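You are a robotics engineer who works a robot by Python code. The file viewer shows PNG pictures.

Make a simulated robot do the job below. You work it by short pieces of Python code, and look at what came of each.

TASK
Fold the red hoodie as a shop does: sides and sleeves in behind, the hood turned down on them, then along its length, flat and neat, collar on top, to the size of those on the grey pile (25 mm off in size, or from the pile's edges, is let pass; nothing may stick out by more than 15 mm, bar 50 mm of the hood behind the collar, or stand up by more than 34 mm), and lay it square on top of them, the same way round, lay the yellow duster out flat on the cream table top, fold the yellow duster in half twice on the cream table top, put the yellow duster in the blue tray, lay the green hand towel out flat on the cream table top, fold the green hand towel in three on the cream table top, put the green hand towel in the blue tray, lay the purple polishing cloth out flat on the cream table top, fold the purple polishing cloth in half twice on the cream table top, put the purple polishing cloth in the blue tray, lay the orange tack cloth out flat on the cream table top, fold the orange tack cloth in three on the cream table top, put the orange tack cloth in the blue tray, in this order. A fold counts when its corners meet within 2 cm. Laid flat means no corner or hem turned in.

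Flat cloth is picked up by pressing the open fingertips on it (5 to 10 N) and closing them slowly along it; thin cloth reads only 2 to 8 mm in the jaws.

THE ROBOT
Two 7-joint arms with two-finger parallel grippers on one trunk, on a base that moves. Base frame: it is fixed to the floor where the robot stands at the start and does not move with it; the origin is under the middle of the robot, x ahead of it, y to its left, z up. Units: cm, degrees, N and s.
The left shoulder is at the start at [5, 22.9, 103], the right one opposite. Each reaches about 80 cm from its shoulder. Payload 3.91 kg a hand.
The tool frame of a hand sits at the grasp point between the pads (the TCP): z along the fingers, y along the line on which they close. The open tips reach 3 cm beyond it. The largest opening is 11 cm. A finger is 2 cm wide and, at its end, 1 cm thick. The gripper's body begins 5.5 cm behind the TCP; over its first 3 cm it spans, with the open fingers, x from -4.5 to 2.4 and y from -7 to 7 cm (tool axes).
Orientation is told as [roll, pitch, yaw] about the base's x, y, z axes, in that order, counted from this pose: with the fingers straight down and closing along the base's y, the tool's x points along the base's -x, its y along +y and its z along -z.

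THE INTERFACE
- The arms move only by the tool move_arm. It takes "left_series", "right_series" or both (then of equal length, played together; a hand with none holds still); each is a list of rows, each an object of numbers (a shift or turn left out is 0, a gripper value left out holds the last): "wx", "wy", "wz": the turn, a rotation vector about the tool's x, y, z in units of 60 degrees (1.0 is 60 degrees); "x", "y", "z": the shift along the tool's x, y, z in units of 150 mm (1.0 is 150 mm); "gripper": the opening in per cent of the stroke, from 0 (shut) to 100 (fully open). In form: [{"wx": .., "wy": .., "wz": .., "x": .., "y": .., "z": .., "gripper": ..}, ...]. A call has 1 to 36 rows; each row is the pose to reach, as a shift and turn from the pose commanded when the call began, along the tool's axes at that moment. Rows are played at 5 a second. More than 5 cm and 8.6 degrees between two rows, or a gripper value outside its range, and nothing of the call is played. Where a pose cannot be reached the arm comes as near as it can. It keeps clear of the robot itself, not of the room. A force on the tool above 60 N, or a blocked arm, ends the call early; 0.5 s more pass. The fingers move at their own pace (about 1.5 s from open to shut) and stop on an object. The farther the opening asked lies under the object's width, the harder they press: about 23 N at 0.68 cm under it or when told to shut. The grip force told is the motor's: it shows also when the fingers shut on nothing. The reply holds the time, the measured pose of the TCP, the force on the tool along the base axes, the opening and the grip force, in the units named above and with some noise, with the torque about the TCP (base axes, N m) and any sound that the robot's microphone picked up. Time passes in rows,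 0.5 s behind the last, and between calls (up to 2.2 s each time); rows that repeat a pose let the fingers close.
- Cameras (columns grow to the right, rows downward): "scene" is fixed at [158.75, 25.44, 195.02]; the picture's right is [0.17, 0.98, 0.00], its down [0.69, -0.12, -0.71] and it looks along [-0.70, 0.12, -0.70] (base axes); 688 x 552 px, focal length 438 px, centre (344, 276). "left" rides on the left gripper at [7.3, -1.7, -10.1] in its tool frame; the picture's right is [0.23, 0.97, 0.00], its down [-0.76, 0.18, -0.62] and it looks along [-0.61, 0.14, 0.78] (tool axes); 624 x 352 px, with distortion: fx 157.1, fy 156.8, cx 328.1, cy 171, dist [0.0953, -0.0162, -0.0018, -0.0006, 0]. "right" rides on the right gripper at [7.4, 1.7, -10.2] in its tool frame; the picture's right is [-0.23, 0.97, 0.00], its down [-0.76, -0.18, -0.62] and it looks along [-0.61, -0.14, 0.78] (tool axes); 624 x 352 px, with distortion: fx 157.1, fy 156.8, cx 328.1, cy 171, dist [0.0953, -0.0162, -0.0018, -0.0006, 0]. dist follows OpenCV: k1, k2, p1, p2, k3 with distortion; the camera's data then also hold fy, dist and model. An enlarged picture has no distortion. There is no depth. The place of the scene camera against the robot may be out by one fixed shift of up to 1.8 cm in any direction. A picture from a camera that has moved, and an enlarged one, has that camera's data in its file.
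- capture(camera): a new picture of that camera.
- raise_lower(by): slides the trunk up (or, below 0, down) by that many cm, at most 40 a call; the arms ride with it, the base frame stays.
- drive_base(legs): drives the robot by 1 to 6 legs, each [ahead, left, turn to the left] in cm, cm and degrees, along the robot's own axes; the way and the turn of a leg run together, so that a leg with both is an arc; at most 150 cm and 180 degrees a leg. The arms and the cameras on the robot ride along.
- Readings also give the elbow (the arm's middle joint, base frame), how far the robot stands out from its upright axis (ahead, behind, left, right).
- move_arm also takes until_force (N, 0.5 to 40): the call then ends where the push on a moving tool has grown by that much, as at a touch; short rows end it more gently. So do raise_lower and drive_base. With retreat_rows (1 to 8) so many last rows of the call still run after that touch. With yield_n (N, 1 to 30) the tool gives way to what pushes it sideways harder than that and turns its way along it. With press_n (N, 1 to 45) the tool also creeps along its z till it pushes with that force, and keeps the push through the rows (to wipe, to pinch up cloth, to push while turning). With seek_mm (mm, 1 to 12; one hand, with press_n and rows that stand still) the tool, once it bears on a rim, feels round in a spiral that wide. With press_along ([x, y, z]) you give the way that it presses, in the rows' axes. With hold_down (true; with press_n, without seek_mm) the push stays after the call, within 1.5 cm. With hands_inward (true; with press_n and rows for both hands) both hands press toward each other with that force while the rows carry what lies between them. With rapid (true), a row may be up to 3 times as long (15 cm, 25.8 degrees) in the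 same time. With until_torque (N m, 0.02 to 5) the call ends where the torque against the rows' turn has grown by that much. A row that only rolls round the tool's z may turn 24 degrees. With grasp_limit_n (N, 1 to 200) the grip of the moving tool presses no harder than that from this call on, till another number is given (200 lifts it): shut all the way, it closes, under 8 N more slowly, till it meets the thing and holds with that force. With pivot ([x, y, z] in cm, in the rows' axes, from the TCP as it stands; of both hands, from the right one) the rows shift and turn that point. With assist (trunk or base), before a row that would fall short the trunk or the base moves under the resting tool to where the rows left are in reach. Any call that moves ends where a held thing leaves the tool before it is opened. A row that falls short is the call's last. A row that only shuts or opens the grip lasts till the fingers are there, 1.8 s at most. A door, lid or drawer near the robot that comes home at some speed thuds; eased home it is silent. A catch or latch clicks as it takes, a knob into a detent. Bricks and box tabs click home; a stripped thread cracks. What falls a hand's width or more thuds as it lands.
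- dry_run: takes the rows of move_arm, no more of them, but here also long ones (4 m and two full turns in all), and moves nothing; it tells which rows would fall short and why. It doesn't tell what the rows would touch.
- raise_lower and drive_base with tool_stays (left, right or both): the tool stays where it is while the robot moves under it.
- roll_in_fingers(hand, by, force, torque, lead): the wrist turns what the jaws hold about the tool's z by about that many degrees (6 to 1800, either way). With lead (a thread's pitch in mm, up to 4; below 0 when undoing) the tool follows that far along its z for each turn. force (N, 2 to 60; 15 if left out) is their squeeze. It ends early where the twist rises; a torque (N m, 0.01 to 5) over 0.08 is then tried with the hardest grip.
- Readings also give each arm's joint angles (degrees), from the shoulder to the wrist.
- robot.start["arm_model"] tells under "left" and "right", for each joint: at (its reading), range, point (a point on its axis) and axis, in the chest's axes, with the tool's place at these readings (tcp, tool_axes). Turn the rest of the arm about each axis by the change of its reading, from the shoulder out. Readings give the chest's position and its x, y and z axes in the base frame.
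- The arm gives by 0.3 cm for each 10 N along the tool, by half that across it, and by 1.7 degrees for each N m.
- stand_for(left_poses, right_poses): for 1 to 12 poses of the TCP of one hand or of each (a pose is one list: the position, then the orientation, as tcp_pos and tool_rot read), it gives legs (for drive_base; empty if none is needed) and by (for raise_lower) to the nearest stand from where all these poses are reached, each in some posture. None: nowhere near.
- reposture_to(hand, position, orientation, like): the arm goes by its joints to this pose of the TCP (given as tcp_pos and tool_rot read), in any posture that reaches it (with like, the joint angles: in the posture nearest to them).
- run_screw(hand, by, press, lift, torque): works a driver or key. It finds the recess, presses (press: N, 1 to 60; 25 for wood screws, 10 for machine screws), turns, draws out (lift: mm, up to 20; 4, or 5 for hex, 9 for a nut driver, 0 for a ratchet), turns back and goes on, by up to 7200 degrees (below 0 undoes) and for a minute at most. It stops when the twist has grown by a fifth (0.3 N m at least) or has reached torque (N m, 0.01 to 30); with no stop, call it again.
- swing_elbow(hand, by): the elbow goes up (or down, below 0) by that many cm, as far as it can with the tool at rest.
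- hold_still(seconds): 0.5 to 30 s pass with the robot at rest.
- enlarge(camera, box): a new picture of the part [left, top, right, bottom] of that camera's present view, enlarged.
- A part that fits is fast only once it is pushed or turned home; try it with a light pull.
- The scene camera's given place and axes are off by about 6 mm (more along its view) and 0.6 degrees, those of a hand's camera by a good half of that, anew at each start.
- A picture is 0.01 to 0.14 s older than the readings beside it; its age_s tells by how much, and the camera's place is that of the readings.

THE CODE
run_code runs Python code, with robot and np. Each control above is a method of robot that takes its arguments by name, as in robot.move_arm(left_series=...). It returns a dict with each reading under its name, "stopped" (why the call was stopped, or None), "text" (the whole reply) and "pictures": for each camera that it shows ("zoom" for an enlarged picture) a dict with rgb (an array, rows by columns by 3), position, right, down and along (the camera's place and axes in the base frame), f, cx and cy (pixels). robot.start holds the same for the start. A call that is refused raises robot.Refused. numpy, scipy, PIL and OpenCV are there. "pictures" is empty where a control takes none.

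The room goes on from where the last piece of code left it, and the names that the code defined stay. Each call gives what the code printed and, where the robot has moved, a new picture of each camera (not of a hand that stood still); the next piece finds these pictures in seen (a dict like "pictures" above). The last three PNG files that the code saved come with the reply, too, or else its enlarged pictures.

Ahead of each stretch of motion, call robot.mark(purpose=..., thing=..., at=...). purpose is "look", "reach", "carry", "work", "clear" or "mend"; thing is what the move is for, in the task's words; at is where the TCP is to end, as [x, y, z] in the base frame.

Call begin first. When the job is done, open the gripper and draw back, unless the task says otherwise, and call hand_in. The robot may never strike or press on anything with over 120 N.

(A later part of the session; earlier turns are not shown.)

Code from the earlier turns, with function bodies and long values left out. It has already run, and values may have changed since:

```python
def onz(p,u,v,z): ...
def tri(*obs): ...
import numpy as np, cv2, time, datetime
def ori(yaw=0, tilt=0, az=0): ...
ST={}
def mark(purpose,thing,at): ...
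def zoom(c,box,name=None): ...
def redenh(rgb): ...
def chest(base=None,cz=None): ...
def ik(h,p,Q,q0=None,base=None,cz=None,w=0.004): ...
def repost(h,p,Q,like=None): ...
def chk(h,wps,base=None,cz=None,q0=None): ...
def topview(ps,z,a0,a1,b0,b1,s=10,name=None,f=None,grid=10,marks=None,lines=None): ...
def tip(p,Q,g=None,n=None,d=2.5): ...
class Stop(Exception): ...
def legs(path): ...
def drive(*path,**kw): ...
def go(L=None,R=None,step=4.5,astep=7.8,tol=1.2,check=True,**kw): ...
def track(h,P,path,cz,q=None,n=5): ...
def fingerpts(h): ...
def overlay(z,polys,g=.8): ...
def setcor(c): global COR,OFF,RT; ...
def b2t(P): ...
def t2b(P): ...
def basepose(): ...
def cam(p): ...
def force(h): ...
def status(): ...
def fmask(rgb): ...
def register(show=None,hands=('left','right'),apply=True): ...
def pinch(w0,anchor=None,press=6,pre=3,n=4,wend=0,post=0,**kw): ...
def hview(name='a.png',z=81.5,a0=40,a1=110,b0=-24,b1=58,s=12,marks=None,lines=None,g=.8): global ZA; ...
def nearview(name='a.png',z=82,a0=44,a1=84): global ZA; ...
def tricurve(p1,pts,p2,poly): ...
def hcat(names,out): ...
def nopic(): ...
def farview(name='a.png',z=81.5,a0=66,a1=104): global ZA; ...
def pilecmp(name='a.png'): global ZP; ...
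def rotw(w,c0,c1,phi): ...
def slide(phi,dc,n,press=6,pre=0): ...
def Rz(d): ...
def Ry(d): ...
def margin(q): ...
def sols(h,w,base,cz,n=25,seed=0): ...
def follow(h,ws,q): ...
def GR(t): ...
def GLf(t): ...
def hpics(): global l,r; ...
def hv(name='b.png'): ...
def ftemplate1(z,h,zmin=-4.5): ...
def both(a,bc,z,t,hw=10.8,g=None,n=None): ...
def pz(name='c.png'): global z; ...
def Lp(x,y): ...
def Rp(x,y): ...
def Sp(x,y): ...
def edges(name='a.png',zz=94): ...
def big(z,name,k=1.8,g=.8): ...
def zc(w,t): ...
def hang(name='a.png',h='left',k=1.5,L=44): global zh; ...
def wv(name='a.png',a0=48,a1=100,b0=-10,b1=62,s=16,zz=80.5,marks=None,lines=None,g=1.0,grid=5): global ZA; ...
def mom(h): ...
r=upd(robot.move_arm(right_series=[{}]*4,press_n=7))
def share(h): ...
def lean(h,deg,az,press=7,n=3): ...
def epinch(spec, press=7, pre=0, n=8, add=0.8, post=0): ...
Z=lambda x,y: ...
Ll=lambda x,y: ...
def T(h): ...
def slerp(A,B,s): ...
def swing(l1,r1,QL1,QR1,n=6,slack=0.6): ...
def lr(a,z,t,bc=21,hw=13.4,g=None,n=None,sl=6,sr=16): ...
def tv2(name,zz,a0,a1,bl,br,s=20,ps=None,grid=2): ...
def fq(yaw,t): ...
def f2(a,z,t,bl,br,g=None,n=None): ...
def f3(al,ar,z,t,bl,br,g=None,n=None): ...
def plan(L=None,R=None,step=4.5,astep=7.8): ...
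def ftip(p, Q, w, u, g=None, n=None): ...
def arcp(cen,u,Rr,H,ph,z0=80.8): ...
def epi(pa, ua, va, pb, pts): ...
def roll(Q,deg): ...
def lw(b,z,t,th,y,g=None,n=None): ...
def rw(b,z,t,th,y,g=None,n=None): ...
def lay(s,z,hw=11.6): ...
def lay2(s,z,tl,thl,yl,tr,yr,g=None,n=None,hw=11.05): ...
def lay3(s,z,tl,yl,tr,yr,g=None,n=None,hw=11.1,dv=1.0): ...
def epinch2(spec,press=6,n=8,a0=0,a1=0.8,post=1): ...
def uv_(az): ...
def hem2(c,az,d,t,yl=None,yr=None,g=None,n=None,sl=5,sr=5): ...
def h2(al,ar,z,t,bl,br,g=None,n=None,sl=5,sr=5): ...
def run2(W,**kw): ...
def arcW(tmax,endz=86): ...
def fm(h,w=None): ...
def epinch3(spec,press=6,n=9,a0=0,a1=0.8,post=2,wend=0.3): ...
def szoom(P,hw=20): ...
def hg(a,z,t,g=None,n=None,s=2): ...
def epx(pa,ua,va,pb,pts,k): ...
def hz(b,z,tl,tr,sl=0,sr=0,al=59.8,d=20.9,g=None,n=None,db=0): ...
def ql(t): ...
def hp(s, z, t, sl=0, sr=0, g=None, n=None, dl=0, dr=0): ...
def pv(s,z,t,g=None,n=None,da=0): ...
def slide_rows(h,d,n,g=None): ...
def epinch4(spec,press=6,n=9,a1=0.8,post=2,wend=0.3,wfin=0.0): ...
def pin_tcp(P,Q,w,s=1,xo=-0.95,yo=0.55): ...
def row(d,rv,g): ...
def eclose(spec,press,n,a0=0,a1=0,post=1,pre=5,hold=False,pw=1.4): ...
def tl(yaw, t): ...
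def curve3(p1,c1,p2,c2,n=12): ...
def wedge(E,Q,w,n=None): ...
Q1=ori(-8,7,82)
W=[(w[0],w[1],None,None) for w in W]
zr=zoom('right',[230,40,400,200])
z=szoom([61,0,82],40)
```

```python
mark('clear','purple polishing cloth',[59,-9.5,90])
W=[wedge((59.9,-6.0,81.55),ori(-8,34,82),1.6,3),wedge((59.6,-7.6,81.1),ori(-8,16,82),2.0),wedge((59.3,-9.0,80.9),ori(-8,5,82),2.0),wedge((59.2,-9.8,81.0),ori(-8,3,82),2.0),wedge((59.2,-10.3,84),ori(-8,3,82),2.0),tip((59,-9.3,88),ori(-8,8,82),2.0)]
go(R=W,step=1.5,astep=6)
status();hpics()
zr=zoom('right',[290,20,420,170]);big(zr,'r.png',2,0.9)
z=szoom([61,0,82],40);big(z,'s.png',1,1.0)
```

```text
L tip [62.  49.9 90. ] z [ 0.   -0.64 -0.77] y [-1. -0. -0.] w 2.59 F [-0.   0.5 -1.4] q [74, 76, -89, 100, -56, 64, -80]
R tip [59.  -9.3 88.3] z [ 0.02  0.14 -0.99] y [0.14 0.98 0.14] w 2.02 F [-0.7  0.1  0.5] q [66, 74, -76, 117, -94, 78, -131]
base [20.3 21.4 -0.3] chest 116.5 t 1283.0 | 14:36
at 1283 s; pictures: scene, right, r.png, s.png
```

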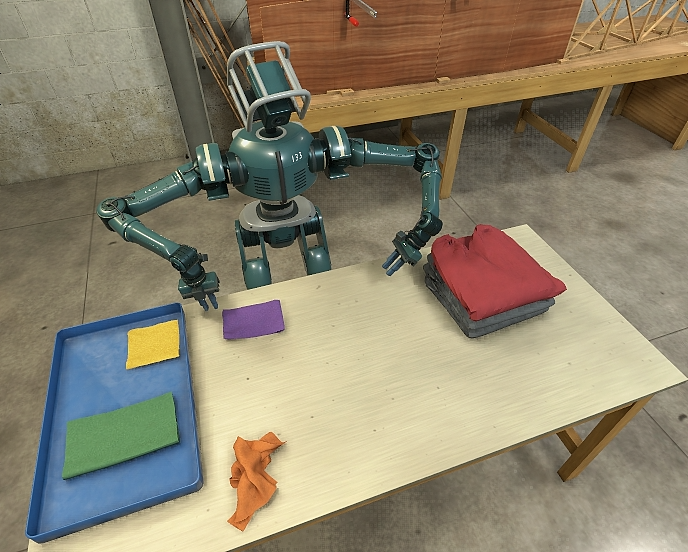

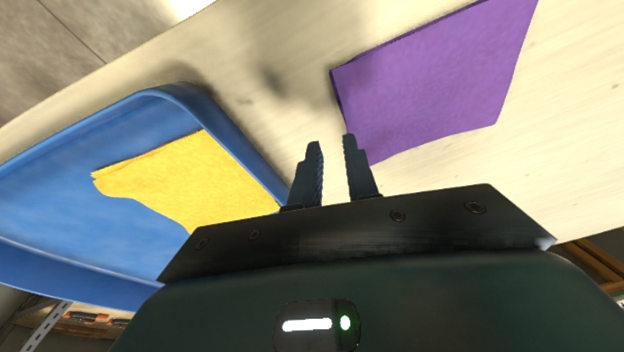

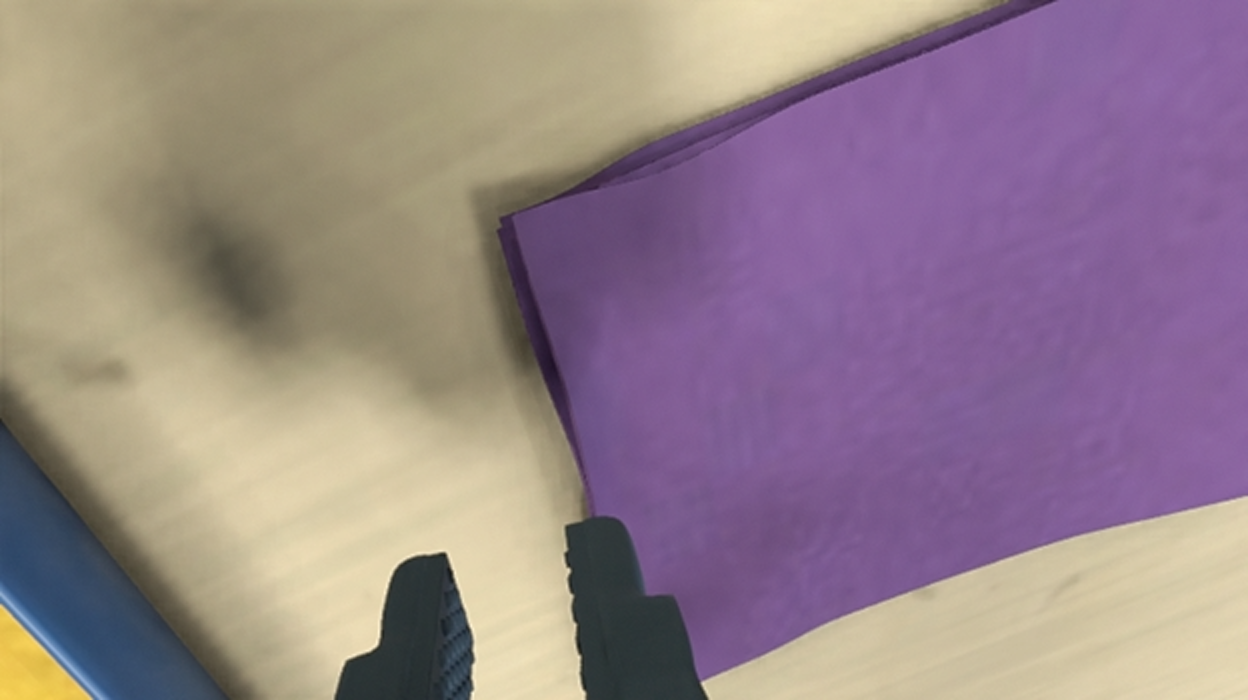

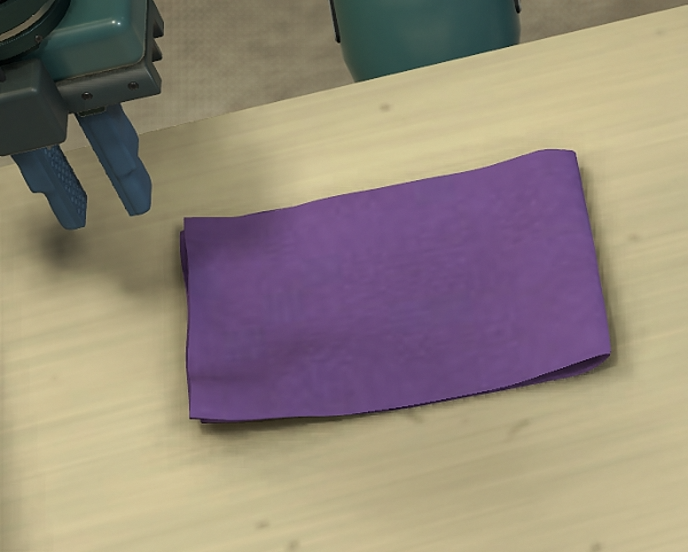

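```python
zs=szoom([61,0,82],40)
print(tri((zs,184,217),(zr,512/2,215/2)),onz(zr,497/2,231/2,80.8).round(2),onz(zr,500/2,217/2,80.65).round(2))
wv('a.png',46,112,-60,20,s=12,zz=81.0)
topview([r],81,48,78,-14,22,s=24,name='t.png',grid=2)
print('fold ends (scene)',onz(zs,577,152,81.3).round(1),onz(zs,610,356,81.3).round(1),'hem',onz(zs,184,217,81.3).round(1),onz(zs,190,417,81.3).round(1))
```

```text
(array([54.21618466, -6.47416535, 82.13510261]), [0.45, 0.45]) [54.49 -6.29 80.8 ] [54.28 -6.12 80.65]
fold ends (scene) [55.6 12.6 81.3] [69.  11.1 81.3] hem [53.5 -7.  81.3] [66.2 -8.4 81.3]
at 1283 s; pictures: a.png, t.png
```

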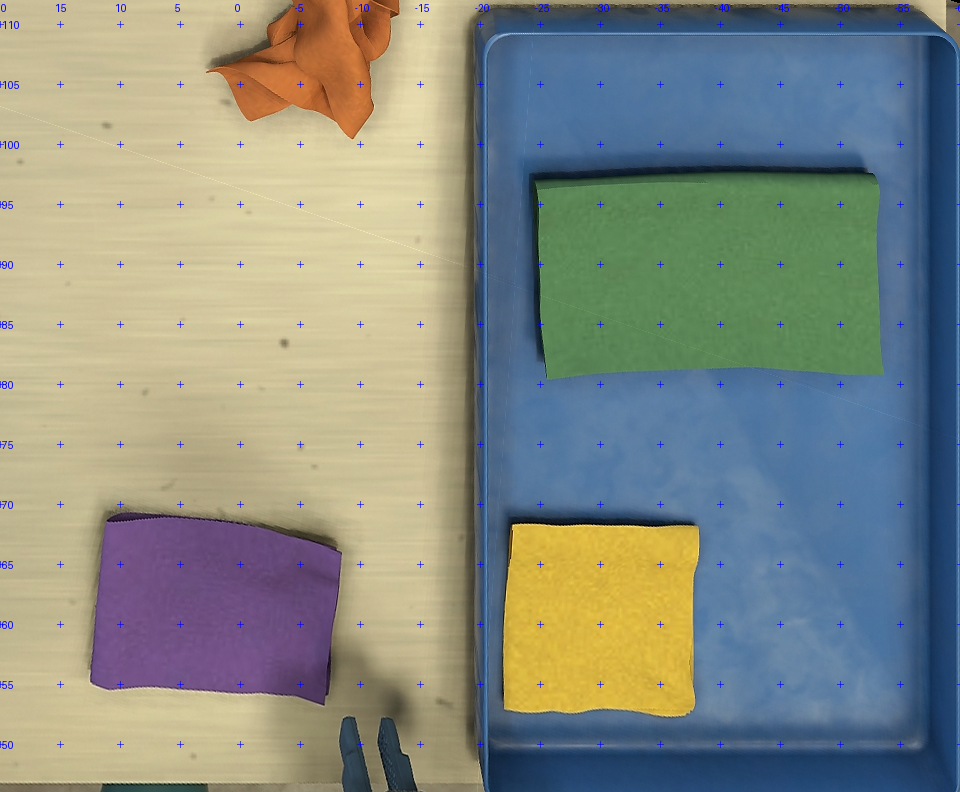

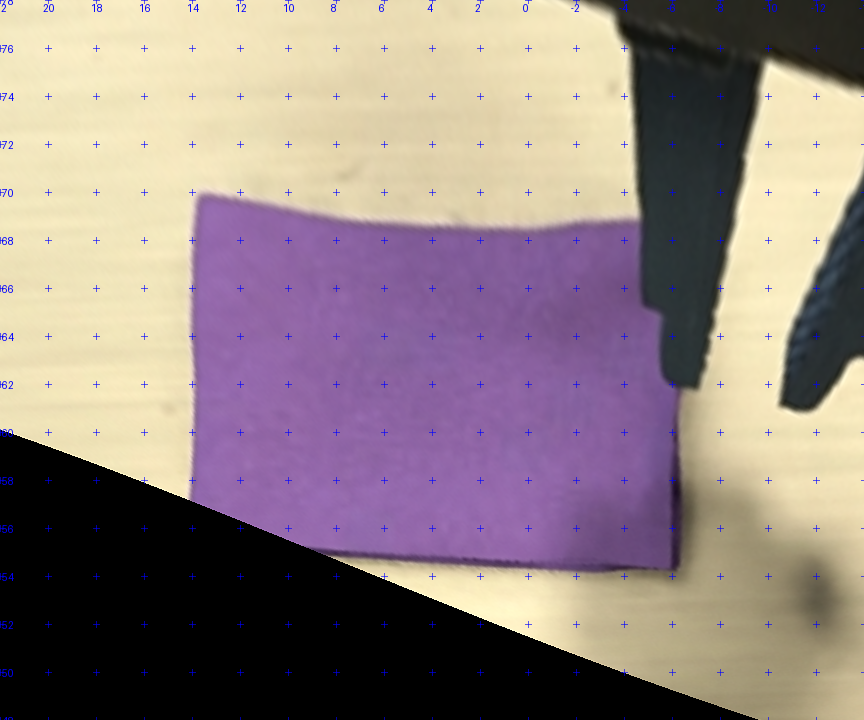

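```python
mark('reach','purple polishing cloth',[62.6,12.1,83.4])
W=[tip((61,2,89),ori(-5,0,0),3.5),tip((62.6,12.1,84.5),ori(-4,4,-94),4.6)]
go(R=W)
status();hpics()
topview([r],81,50,76,0,22,s=30,name='t.png',grid=2)
zr=zoom('right',[230,30,420,200]);big(zr,'r.png',2,0.9)
```

```text
L tip [61.9 49.9 90.1] z [ 0.   -0.64 -0.77] y [-1.  0. -0.] w 2.59 F [-0.7  0.1  0.2] q [74, 76, -89, 100, -56, 64, -80]
R tip [62.6 12.1 84.4] z [-0.01 -0.07 -1.  ] y [ 0.07  0.99 -0.07] w 4.58 F [ 0.3 -0.2 -0.7] q [71, 28, -86, 102, -108, 93, -103]
base [20.3 21.4 -0.3] chest 116.37 t 1284.6 | 14:37
at 1285 s; pictures: scene, right, t.png, r.png
```

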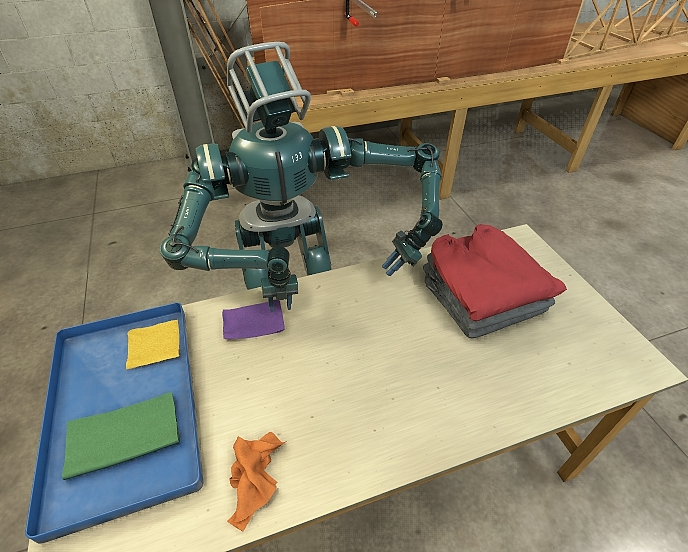

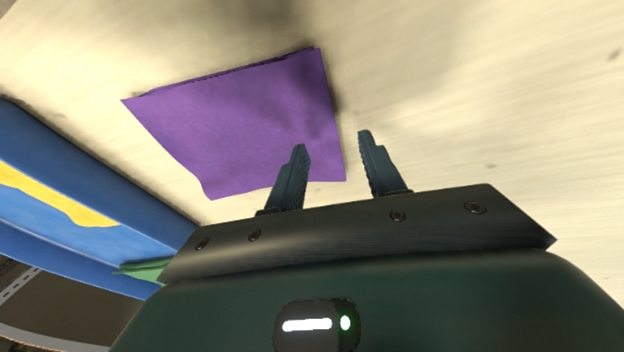

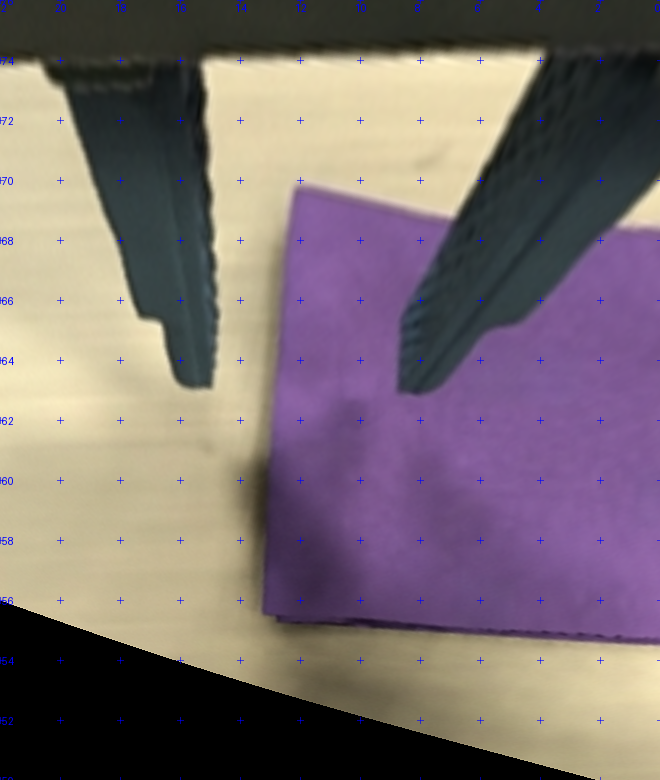

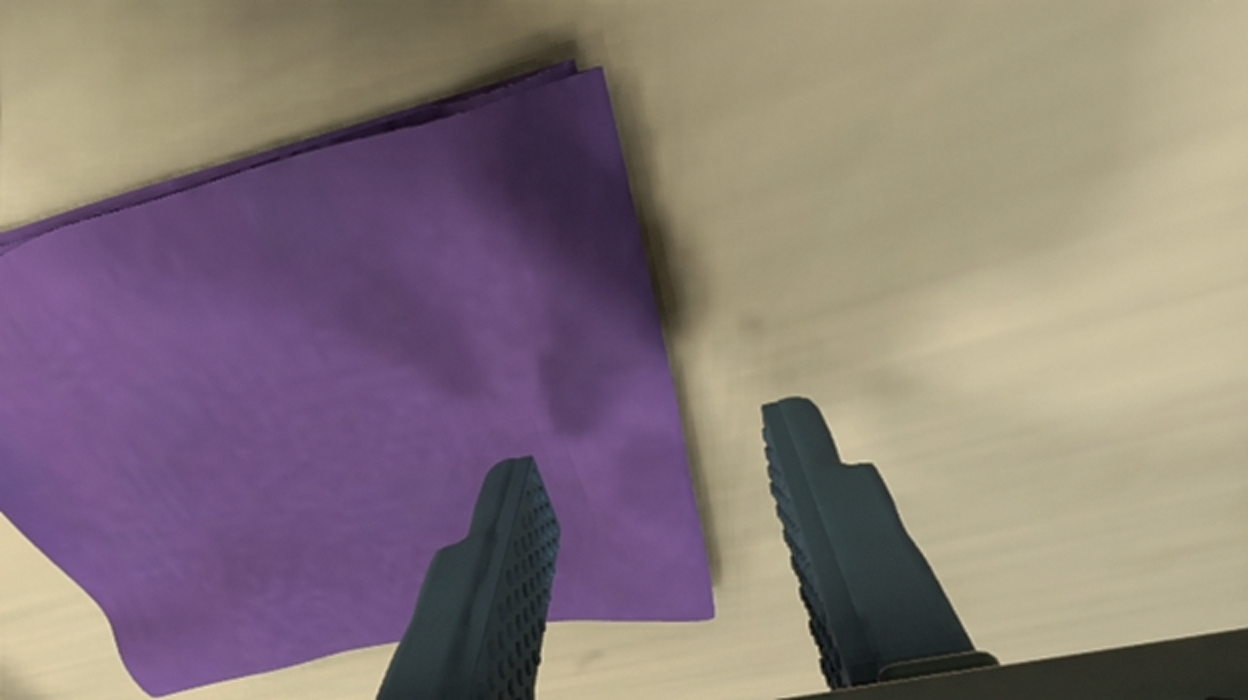

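```python
go(R=[tip((62.2,11.6,81.15),ori(-4,4,-94),4.4)],step=2)
eclose({'right':(4.4,1.9,[np.sin(np.radians(-4)),-1,0])},12,7,a1=3,pre=6,post=1,hold=True)
status();print(ST['right_torque'] if 'right_torque' in ST else [k for k in ST if 'right' in k]);hpics()
zr=zoom('right',[230,30,420,200]);big(zr,'r.png',2,0.9)
z=szoom([62,8,82],32);big(z,'s.png',1,1.0)
```

```text
L tip [61.9 50.  90. ] z [-0.   -0.64 -0.76] y [-1.  0. -0.] w 2.59 F [0.3 0.2 0.2] q [74, 76, -89, 100, -56, 64, -80]
R tip [62.1 10.6 80.8] z [-0.   -0.11 -0.99] y [ 0.07  0.99 -0.11] w 1.83 F [0.4 5.4 9.5] q [68, 29, -89, 101, -113, 90, -103]
base [20.3 21.4 -0.3] chest 116.3 t 1288.6 | 14:38
['right_tcp_pos', 'right_tool_rot', 'right_ft_force', 'right_moment', 'right_width', 'right_finger_force', 'right_joint angles', 'right_elbow', "right joints allow a turn about the tool's z of", 'stopped in row 4 (right hand)', 'right_mean force', 'right hand out of reach, approached as far as the arm can', 'right_still pressing with', 'stopped in row 9 (right hand)']
at 1289 s; pictures: scene, right, r.png, s.png
```

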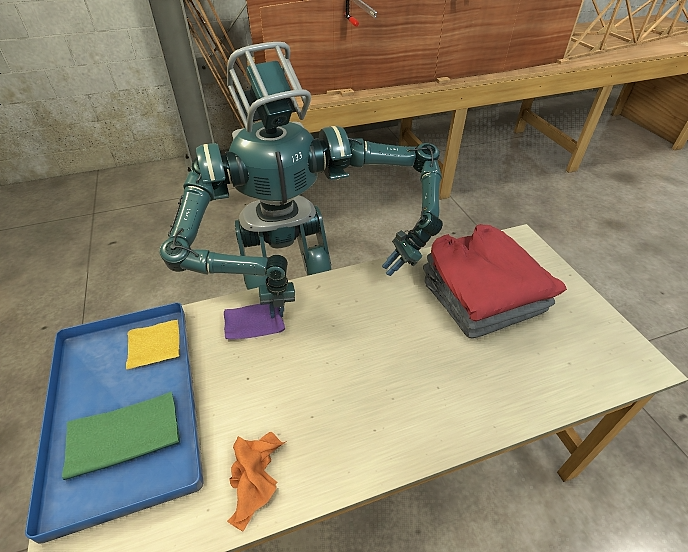

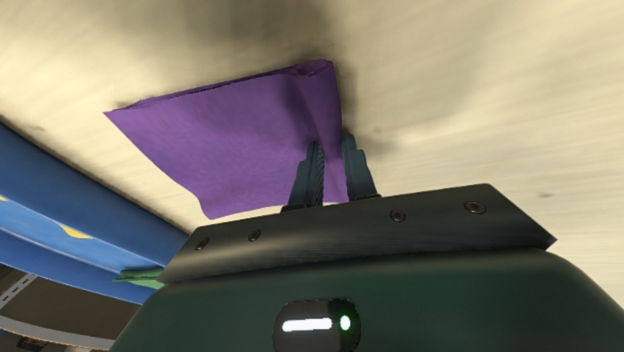

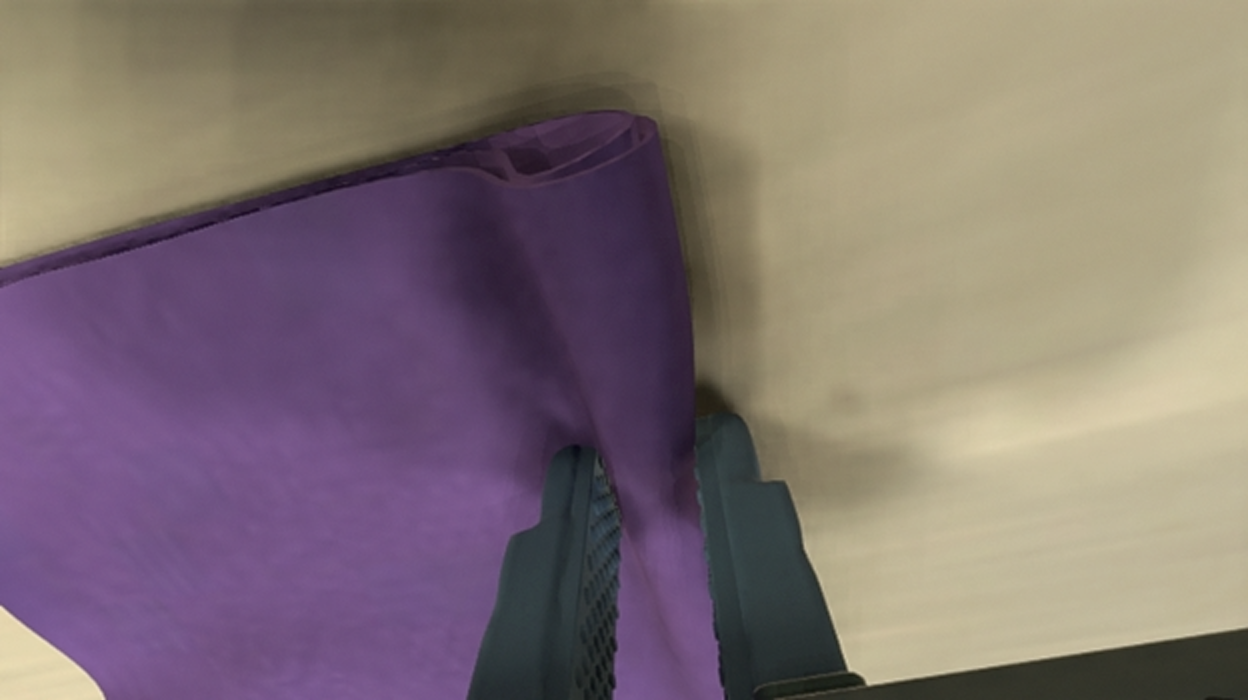

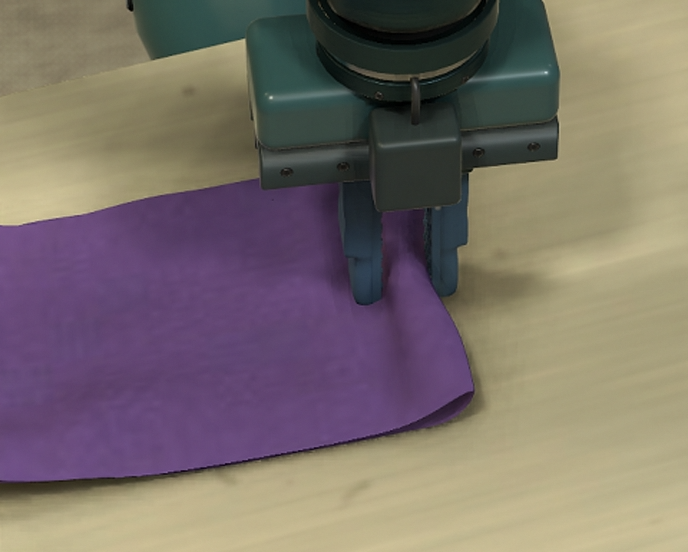

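```python
eclose({'right':(1.85,0,[np.sin(np.radians(-4)),-1,0])},12,5,a1=3,pre=4,post=3)
status();hpics()
zr=zoom('right',[230,30,420,200]);big(zr,'r.png',2,0.9)
z=szoom([62,8,82],32);big(z,'s.png',1,1.0)
```

```text
L tip [61.9 50.  90.1] z [-0.   -0.64 -0.76] y [-1.  0. -0.] w 2.59 F [0.2 0.2 0.2] q [74, 76, -89, 100, -56, 64, -80]
R tip [62.1 10.  80.7] z [-0.01 -0.15 -0.99] y [ 0.06  0.99 -0.15] w 1.24 F [-0.4  6.3 11.8] q [68, 29, -90, 100, -113, 92, -103]
base [20.3 21.4 -0.3] chest 116.31 t 1291.1 | 14:38
at 1291 s; pictures: scene, right, r.png, s.png
```

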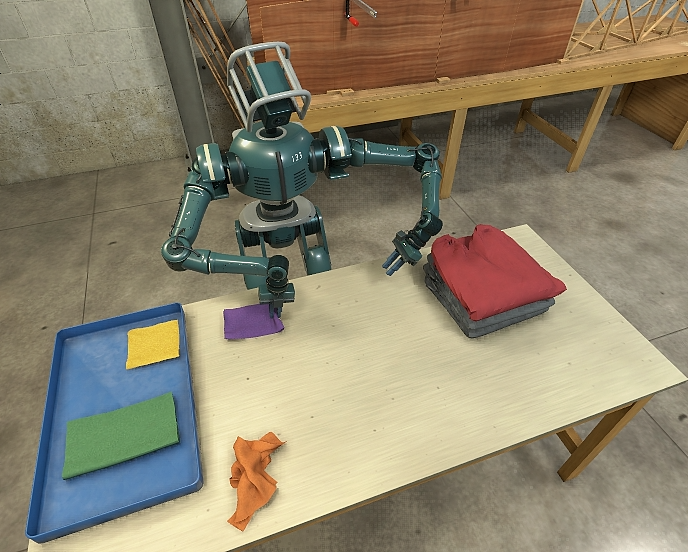

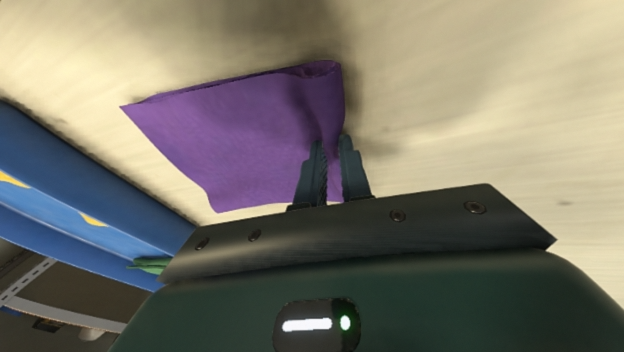

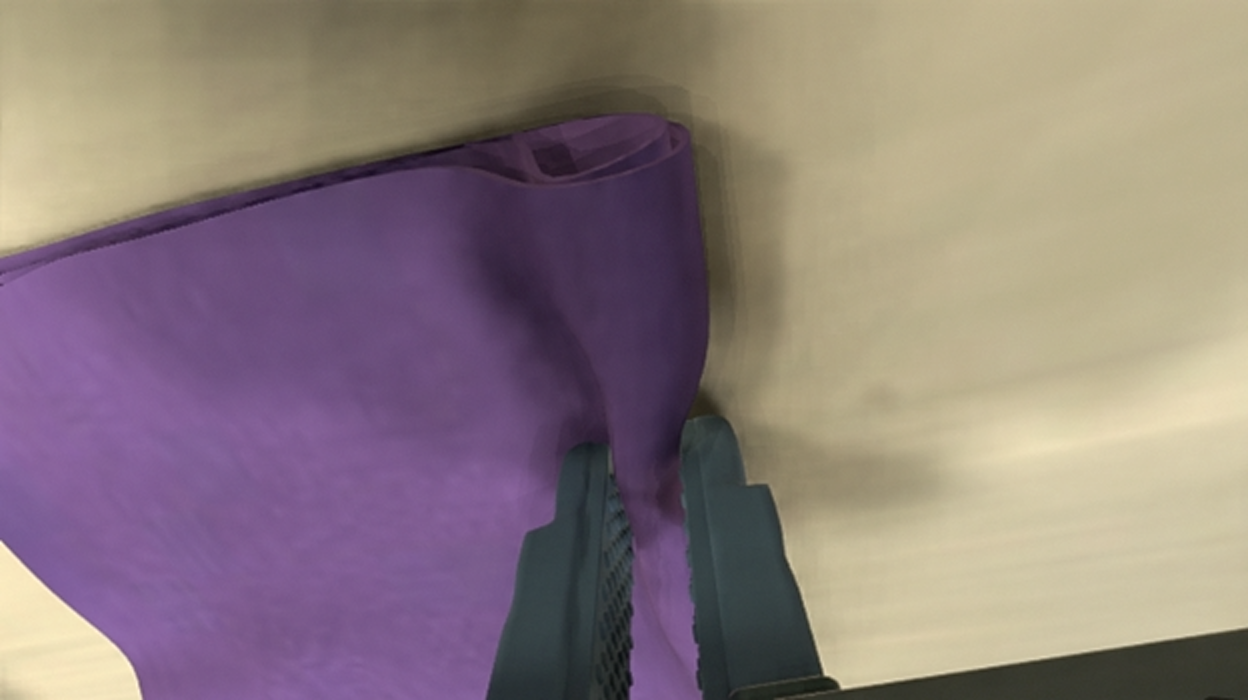

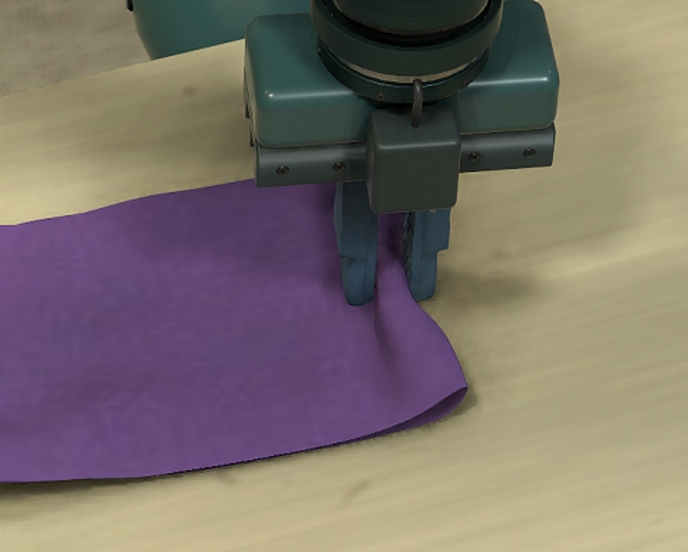

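```python
mark('carry','purple polishing cloth',[75.7,-37,84])
W=[tip((62.1,9.6,84),ori(-4,10,-94)),tip((62.2,7,89),ori(-4,8,-94))]
go(R=W,step=2)
status();hpics()
big(r,'r.png',2,0.9)
z=szoom([62,4,84],40);big(z,'s.png',1,1.0)
```

```text
L tip [61.9 49.9 90. ] z [-0.   -0.64 -0.76] y [-1.  0.  0.] w 2.59 F [ 0.3 -0.4  0.4] q [74, 76, -89, 100, -56, 64, -80]
R tip [62.1  6.5 88.5] z [-0.01 -0.15 -0.99] y [ 0.07  0.99 -0.15] w 1.2 F [-0.6  0.6 -0.7] q [75, 36, -85, 108, -105, 99, -104]
base [20.3 21.4 -0.3] chest 116.41 t 1292.7 | 14:38
at 1293 s; pictures: scene, right, r.png, s.png
```

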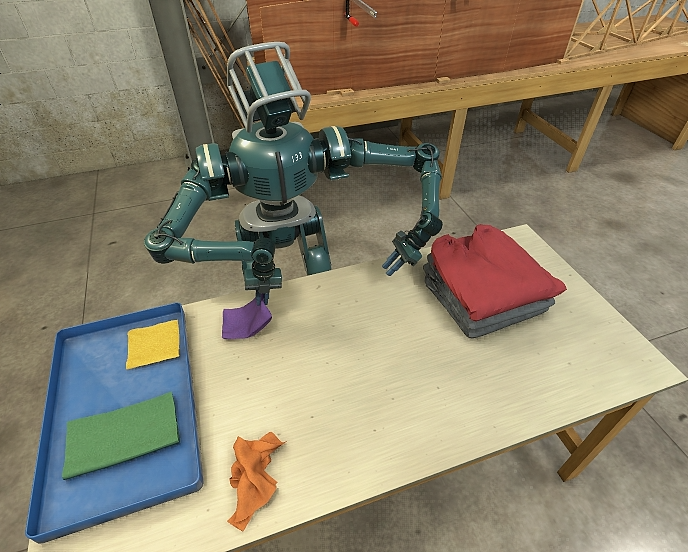

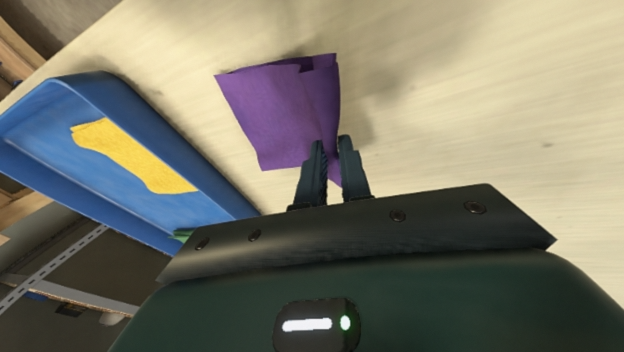

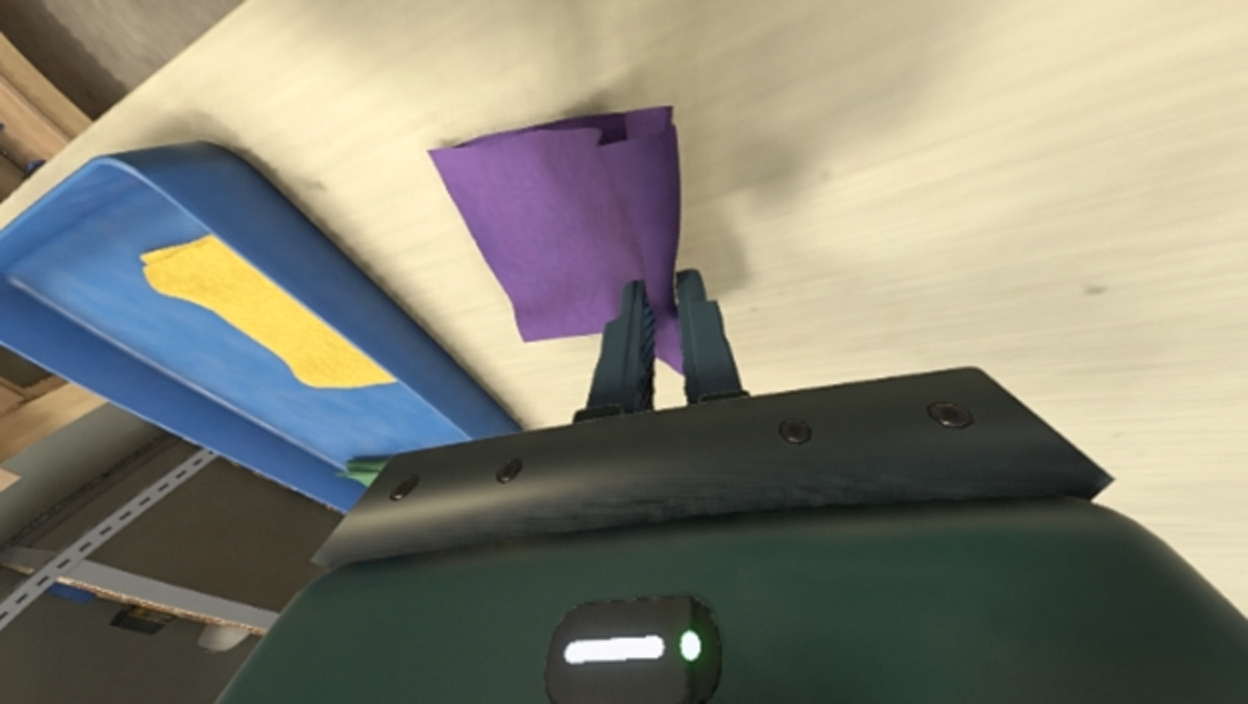

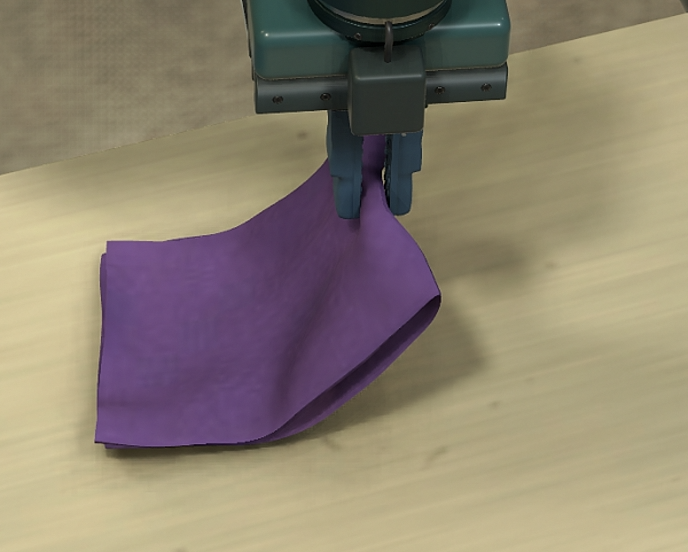

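```python
for bb in (10,4,-3):
    print('base b',bb)
    W=[tip((75.5,-11,100),tl(0,0)),tip((75.5,-24,95),tl(0,15)),tip((75.6,-33,88),tl(0,28)),tip((75.6,-37.5,83.3),tl(0,35)),tip((75.6,-43,83),tl(0,8))]
    chk('right',W,base=[28,bb,0])
```

```text
base b 10
r [ 76. -11. 102.] [  84   45  -73   99  -92  103 -126] err 0.0 elbow [ 57. -33. 115.]
r [ 76. -25.  97.] [  74   65  -70   91  -83   89 -155] err 0.0 elbow [ 48. -40. 113.]
r [ 76. -34.  90.] [  38   61  -27   79  -90   95 -169] err 4.1 elbow [ 44. -40. 105.]
r [ 76. -39.  85.] [  29   60  -20   75  -90   93 -169] err 9.4 elbow [ 43. -39. 103.]
r [ 76. -43.  85.] [  72   71  -87   76  -90   73 -169] err 5.7 elbow [ 45. -42. 113.]
base b 4
r [ 76. -11. 102.] [  85   36  -74   97  -93  103 -119] err 0.0 elbow [ 59. -35. 115.]
r [ 76. -25.  97.] [  74   60  -69   96  -85   89 -145] err 0.0 elbow [ 50. -45. 112.]
r [ 76. -34.  90.] [  39   58  -30   80  -90   94 -169] err 0.7 elbow [ 46. -45. 104.]
r [ 76. -39.  85.] [  30   57  -22   78  -90   92 -169] err 6.0 elbow [ 44. -44. 102.]
r [ 76. -43.  85.] [  67   68  -80   78  -90   75 -169] err 2.3 elbow [ 46. -47. 111.]
base b -3
r [ 76. -11. 102.] [  86   25  -75   92  -94  103 -113] err 0.0 elbow [ 62. -37. 115.]
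r [ 76. -25.  97.] [  73   52  -69  100  -88   89 -134] err 0.0 elbow [ 53. -49. 111.]
r [ 76. -34.  90.] [  60   63  -66   88  -77   77 -162] err 0.0 elbow [ 47. -53. 109.]
r [ 76. -39.  85.] [  31   53  -26   80  -90   89 -169] err 2.3 elbow [ 45. -50. 101.]
r [ 76. -43.  85.] [  38   55  -34   83 -110   93 -167] err 0.0 elbow [ 46. -51. 103.]
at 1293 s; pictures: none, as the robot has not moved
```

```python
W=[tip((63,2,95.5),ori(-3,6,-93)),tip((68,-4,100.5),ori(-2,2,-92)),tip((75.3,-10,100.5),tl(0,0))]
q=chk('right',W)
chk('right',[W[-1],tip((75.5,-24,95),tl(0,15)),tip((75.6,-33,88),tl(0,28)),tip((75.6,-37.5,83.3),tl(0,35)),tip((75.6,-43,83),tl(0,8))],base=[28,-14,0],q0=q)
go(R=W)
drive([27.8,-14,0],tool_stays='right')
status();hpics()
big(r,'r.png',2,0.9)
z=szoom([75,-10,92],50);big(z,'s.png',1,1.0)
```

```text
r [63.  2. 98.] [  81   44  -78  110  -96  103 -113] err 0.0 elbow [ 49. -22. 113.]
r [ 68.  -4. 103.] [  86   49  -74   98  -93  105 -130] err 0.0 elbow [ 47. -24. 115.]
r [ 75. -10. 103.] [  87   45  -75   75  -95  102 -152] err 0.0 elbow [ 49. -22. 116.]
r [ 75. -10. 103.] [  88    4  -77   77  -95  102 -108] err 0.0 elbow [ 64. -37. 116.]
r [ 76. -25.  97.] [  75   36  -71   98  -93   88 -121] err 0.0 elbow [ 59. -54. 110.]
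r [ 76. -34.  90.] [  61   53  -67   96  -85   73 -144] err 0.0 elbow [ 51. -61. 107.]
r [ 76. -39.  85.] [  52   56  -64   87  -76   68 -161] err 0.0 elbow [ 48. -62. 106.]
r [ 76. -43.  85.] [  60   56  -71   93 -100   80 -146] err 0.0 elbow [ 50. -61. 108.]
L tip [69.4 14.9 90.1] z [ 0.01 -0.64 -0.76] y [-1.   -0.01  0.  ] w 2.59 F [0.2 0.9 0.8] q [74, 76, -89, 100, -56, 64, -80]
R tip [ 75.2  -9.6 100.3] z [-0.01 -0.   -1.  ] y [-0.  1. -0.] w 1.14 F [0.8 0.2 0.4] q [88, 4, -77, 77, -94, 102, -108]
base [ 28.2 -14.    0.5] chest 116.36 t 1302.9 | 14:40
at 1303 s; pictures: scene, right, left, r.png, s.png
```

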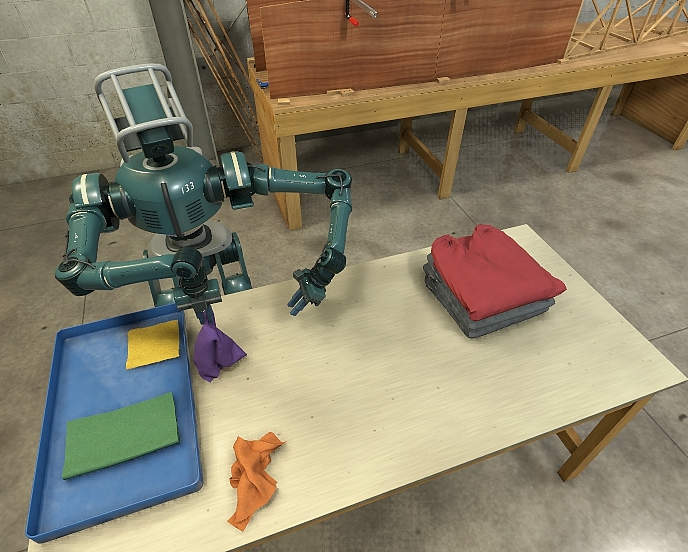

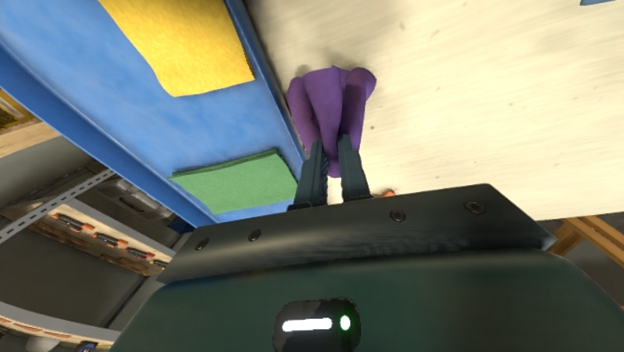

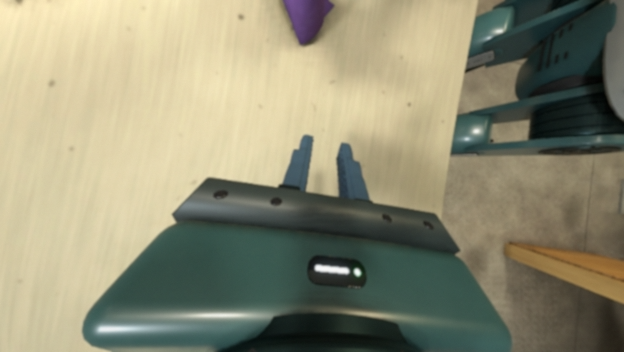

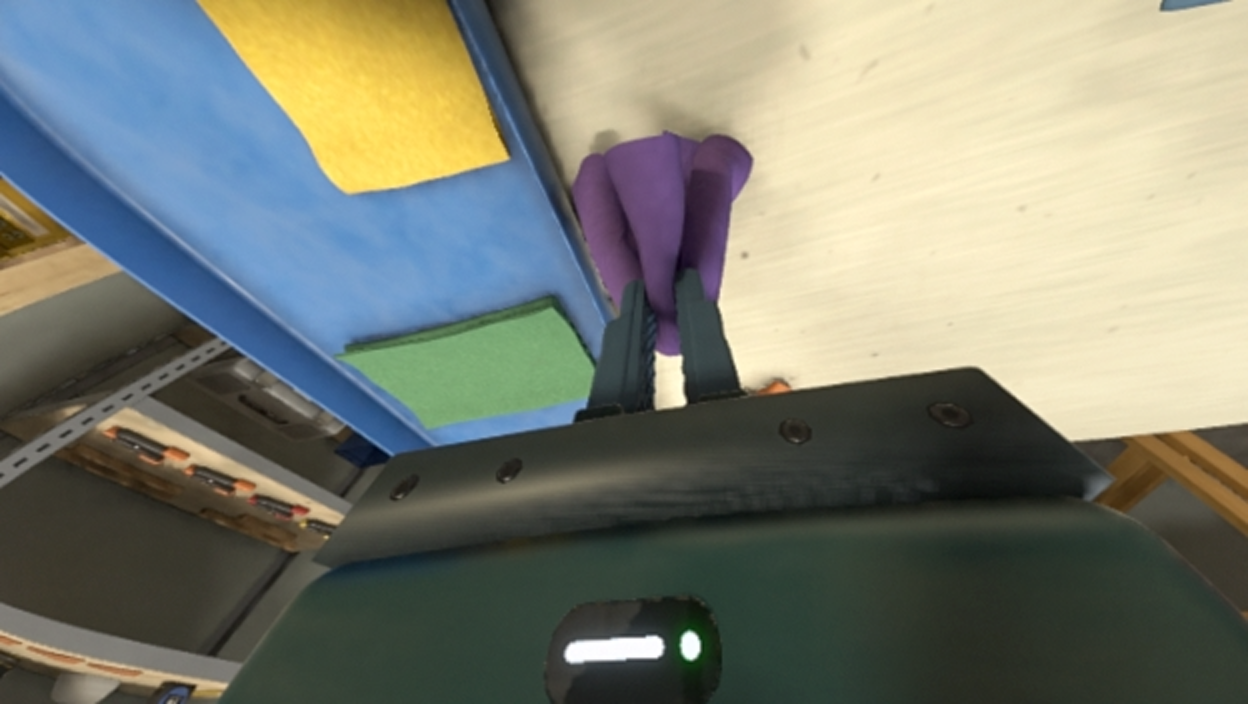

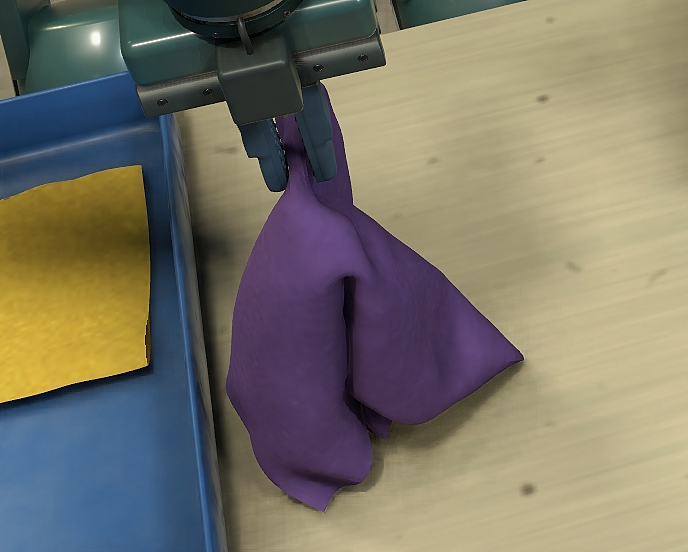

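```python
register()
zr=zoom('right',[270,45,400,150]);big(zr,'r.png',2,0.8)
zl=zoom('left',[240,0,400,70]);big(zl,'l.png',1,0.8)
zs=szoom([75,-10,90],42);big(zs,'s.png',1.5 if False else 1,0.8)
status()
```

```text
left score 0.45 shift [-0.61 -0.46]
right score 0.52 shift [ 0.27 -0.88]
COR [ 0.54 -4.1   3.23]
L tip [69.  14.2 90.1] z [ 0.02 -0.64 -0.76] y [-1.   -0.03  0.  ] w 2.59 F [0.2 0.9 0.8] q [74, 76, -89, 100, -56, 64, -80]
R tip [ 75.2 -10.2 100.3] z [-0.01 -0.   -1.  ] y [-0.02  1.   -0.  ] w 1.14 F [0.8 0.2 0.4] q [88, 4, -77, 77, -94, 102, -108]
base [ 28.4 -15.5   1.5] chest 116.36 t 1302.9 | 14:40
at 1303 s; pictures: r.png, l.png, s.png
```

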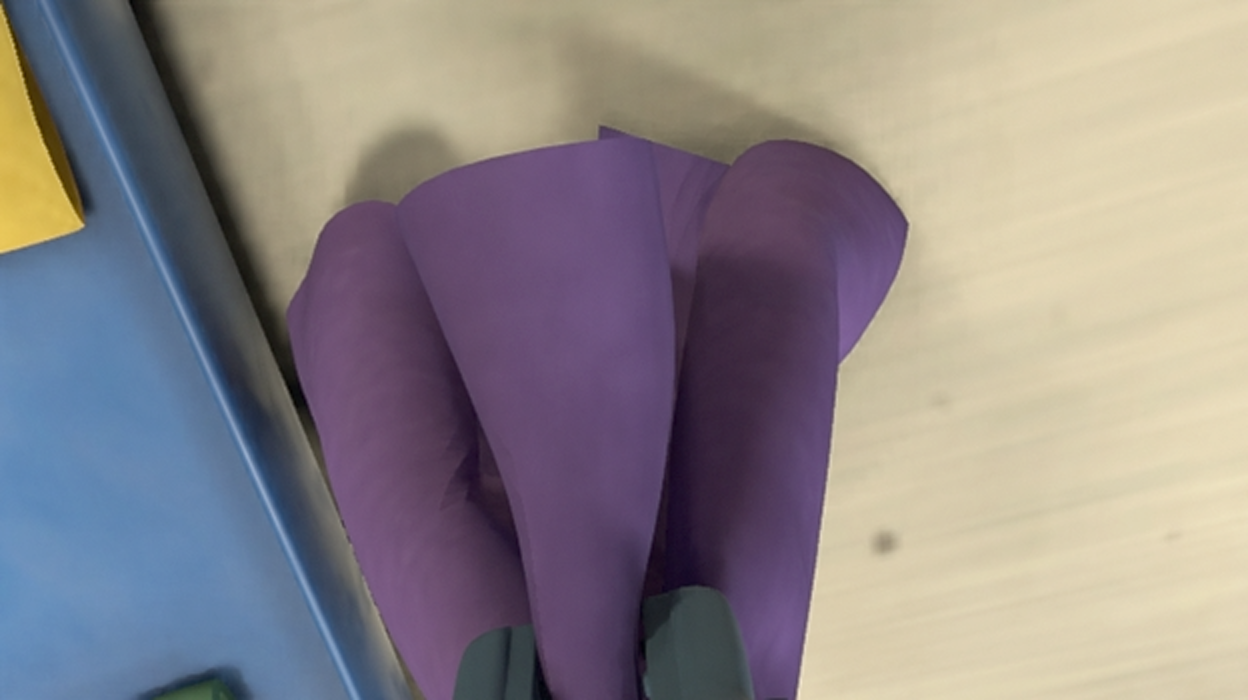

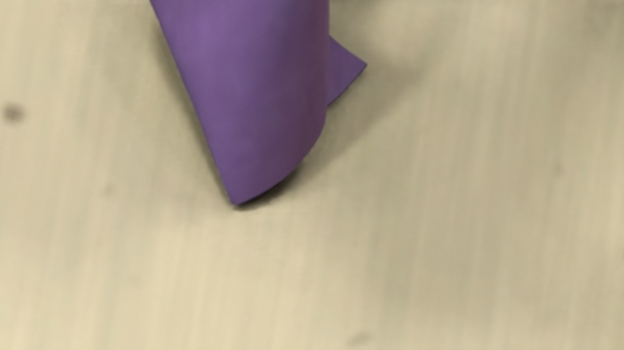

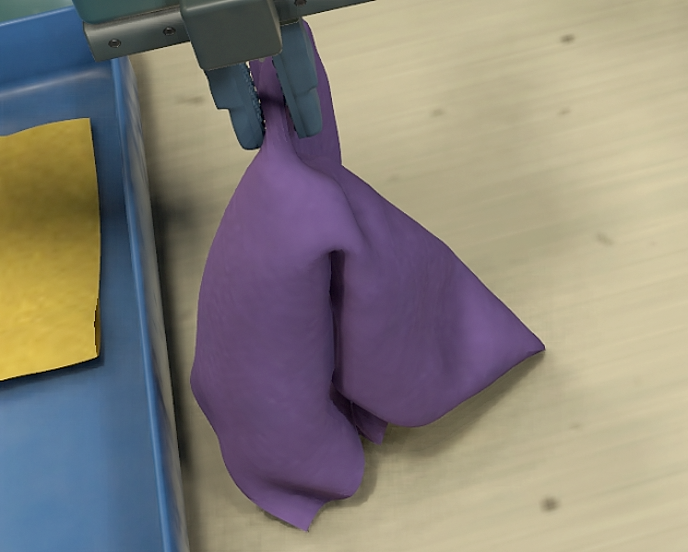

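```python
t0=T('right')
for nm,obs in (('flute',((zs,544,348),(zl,237,205),(zr,908/2,224/2))),('corner near',((zl,366,64),(zr,300,63)))):
    t_=tri(*obs);print(nm,t_[0].round(1),t_[1],np.linalg.norm(t_[0]-t0).round(1))
for uv in((307,531),(380,440),(192,380),(420,427),(335,250)):
    print(uv,[(onz(zs,*uv,zz).round(1).tolist(),np.linalg.norm(onz(zs,*uv,zz)-t0).round(1)) for zz in(81,83,85,95)])
topview([r],82,55,105,-60,0,s=14,name='t.png',grid=5)
```

```text
flute [74.6 -1.7 80.4] [0.75, 0.45, 0.41] 21.6
corner near [71.1 -8.7 79.8] [0.21, 0.21] 21.0
(307, 531) [([81.3, -14.3, 81.0], np.float64(20.7)), ([82.7, -14.1, 83.0], np.float64(19.2)), ([84.1, -13.8, 85.0], np.float64(18.1)), ([91.0, -12.6, 95.0], np.float64(16.9))]
(380, 440) [([77.5, -10.5, 81.0], np.float64(19.4)), ([78.9, -10.3, 83.0], np.float64(17.7)), ([80.4, -10.2, 85.0], np.float64(16.2)), ([87.7, -9.2, 95.0], np.float64(13.6))]
(192, 380) [([71.2, -18.5, 81.0], np.float64(21.4)), ([72.8, -18.2, 83.0], np.float64(19.2)), ([74.3, -17.8, 85.0], np.float64(17.1)), ([82.2, -16.2, 95.0], np.float64(10.6))]
(420, 427) [([77.4, -8.7, 81.0], np.float64(19.5)), ([78.8, -8.5, 83.0], np.float64(17.8)), ([80.3, -8.4, 85.0], np.float64(16.2)), ([87.6, -7.6, 95.0], np.float64(13.7))]
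(335, 250) [([65.7, -11.1, 81.0], np.float64(21.6)), ([67.3, -10.9, 83.0], np.float64(19.0)), ([69.0, -10.7, 85.0], np.float64(16.5)), ([77.3, -9.7, 95.0], np.float64(5.7))]
at 1303 s; pictures: t.png
```

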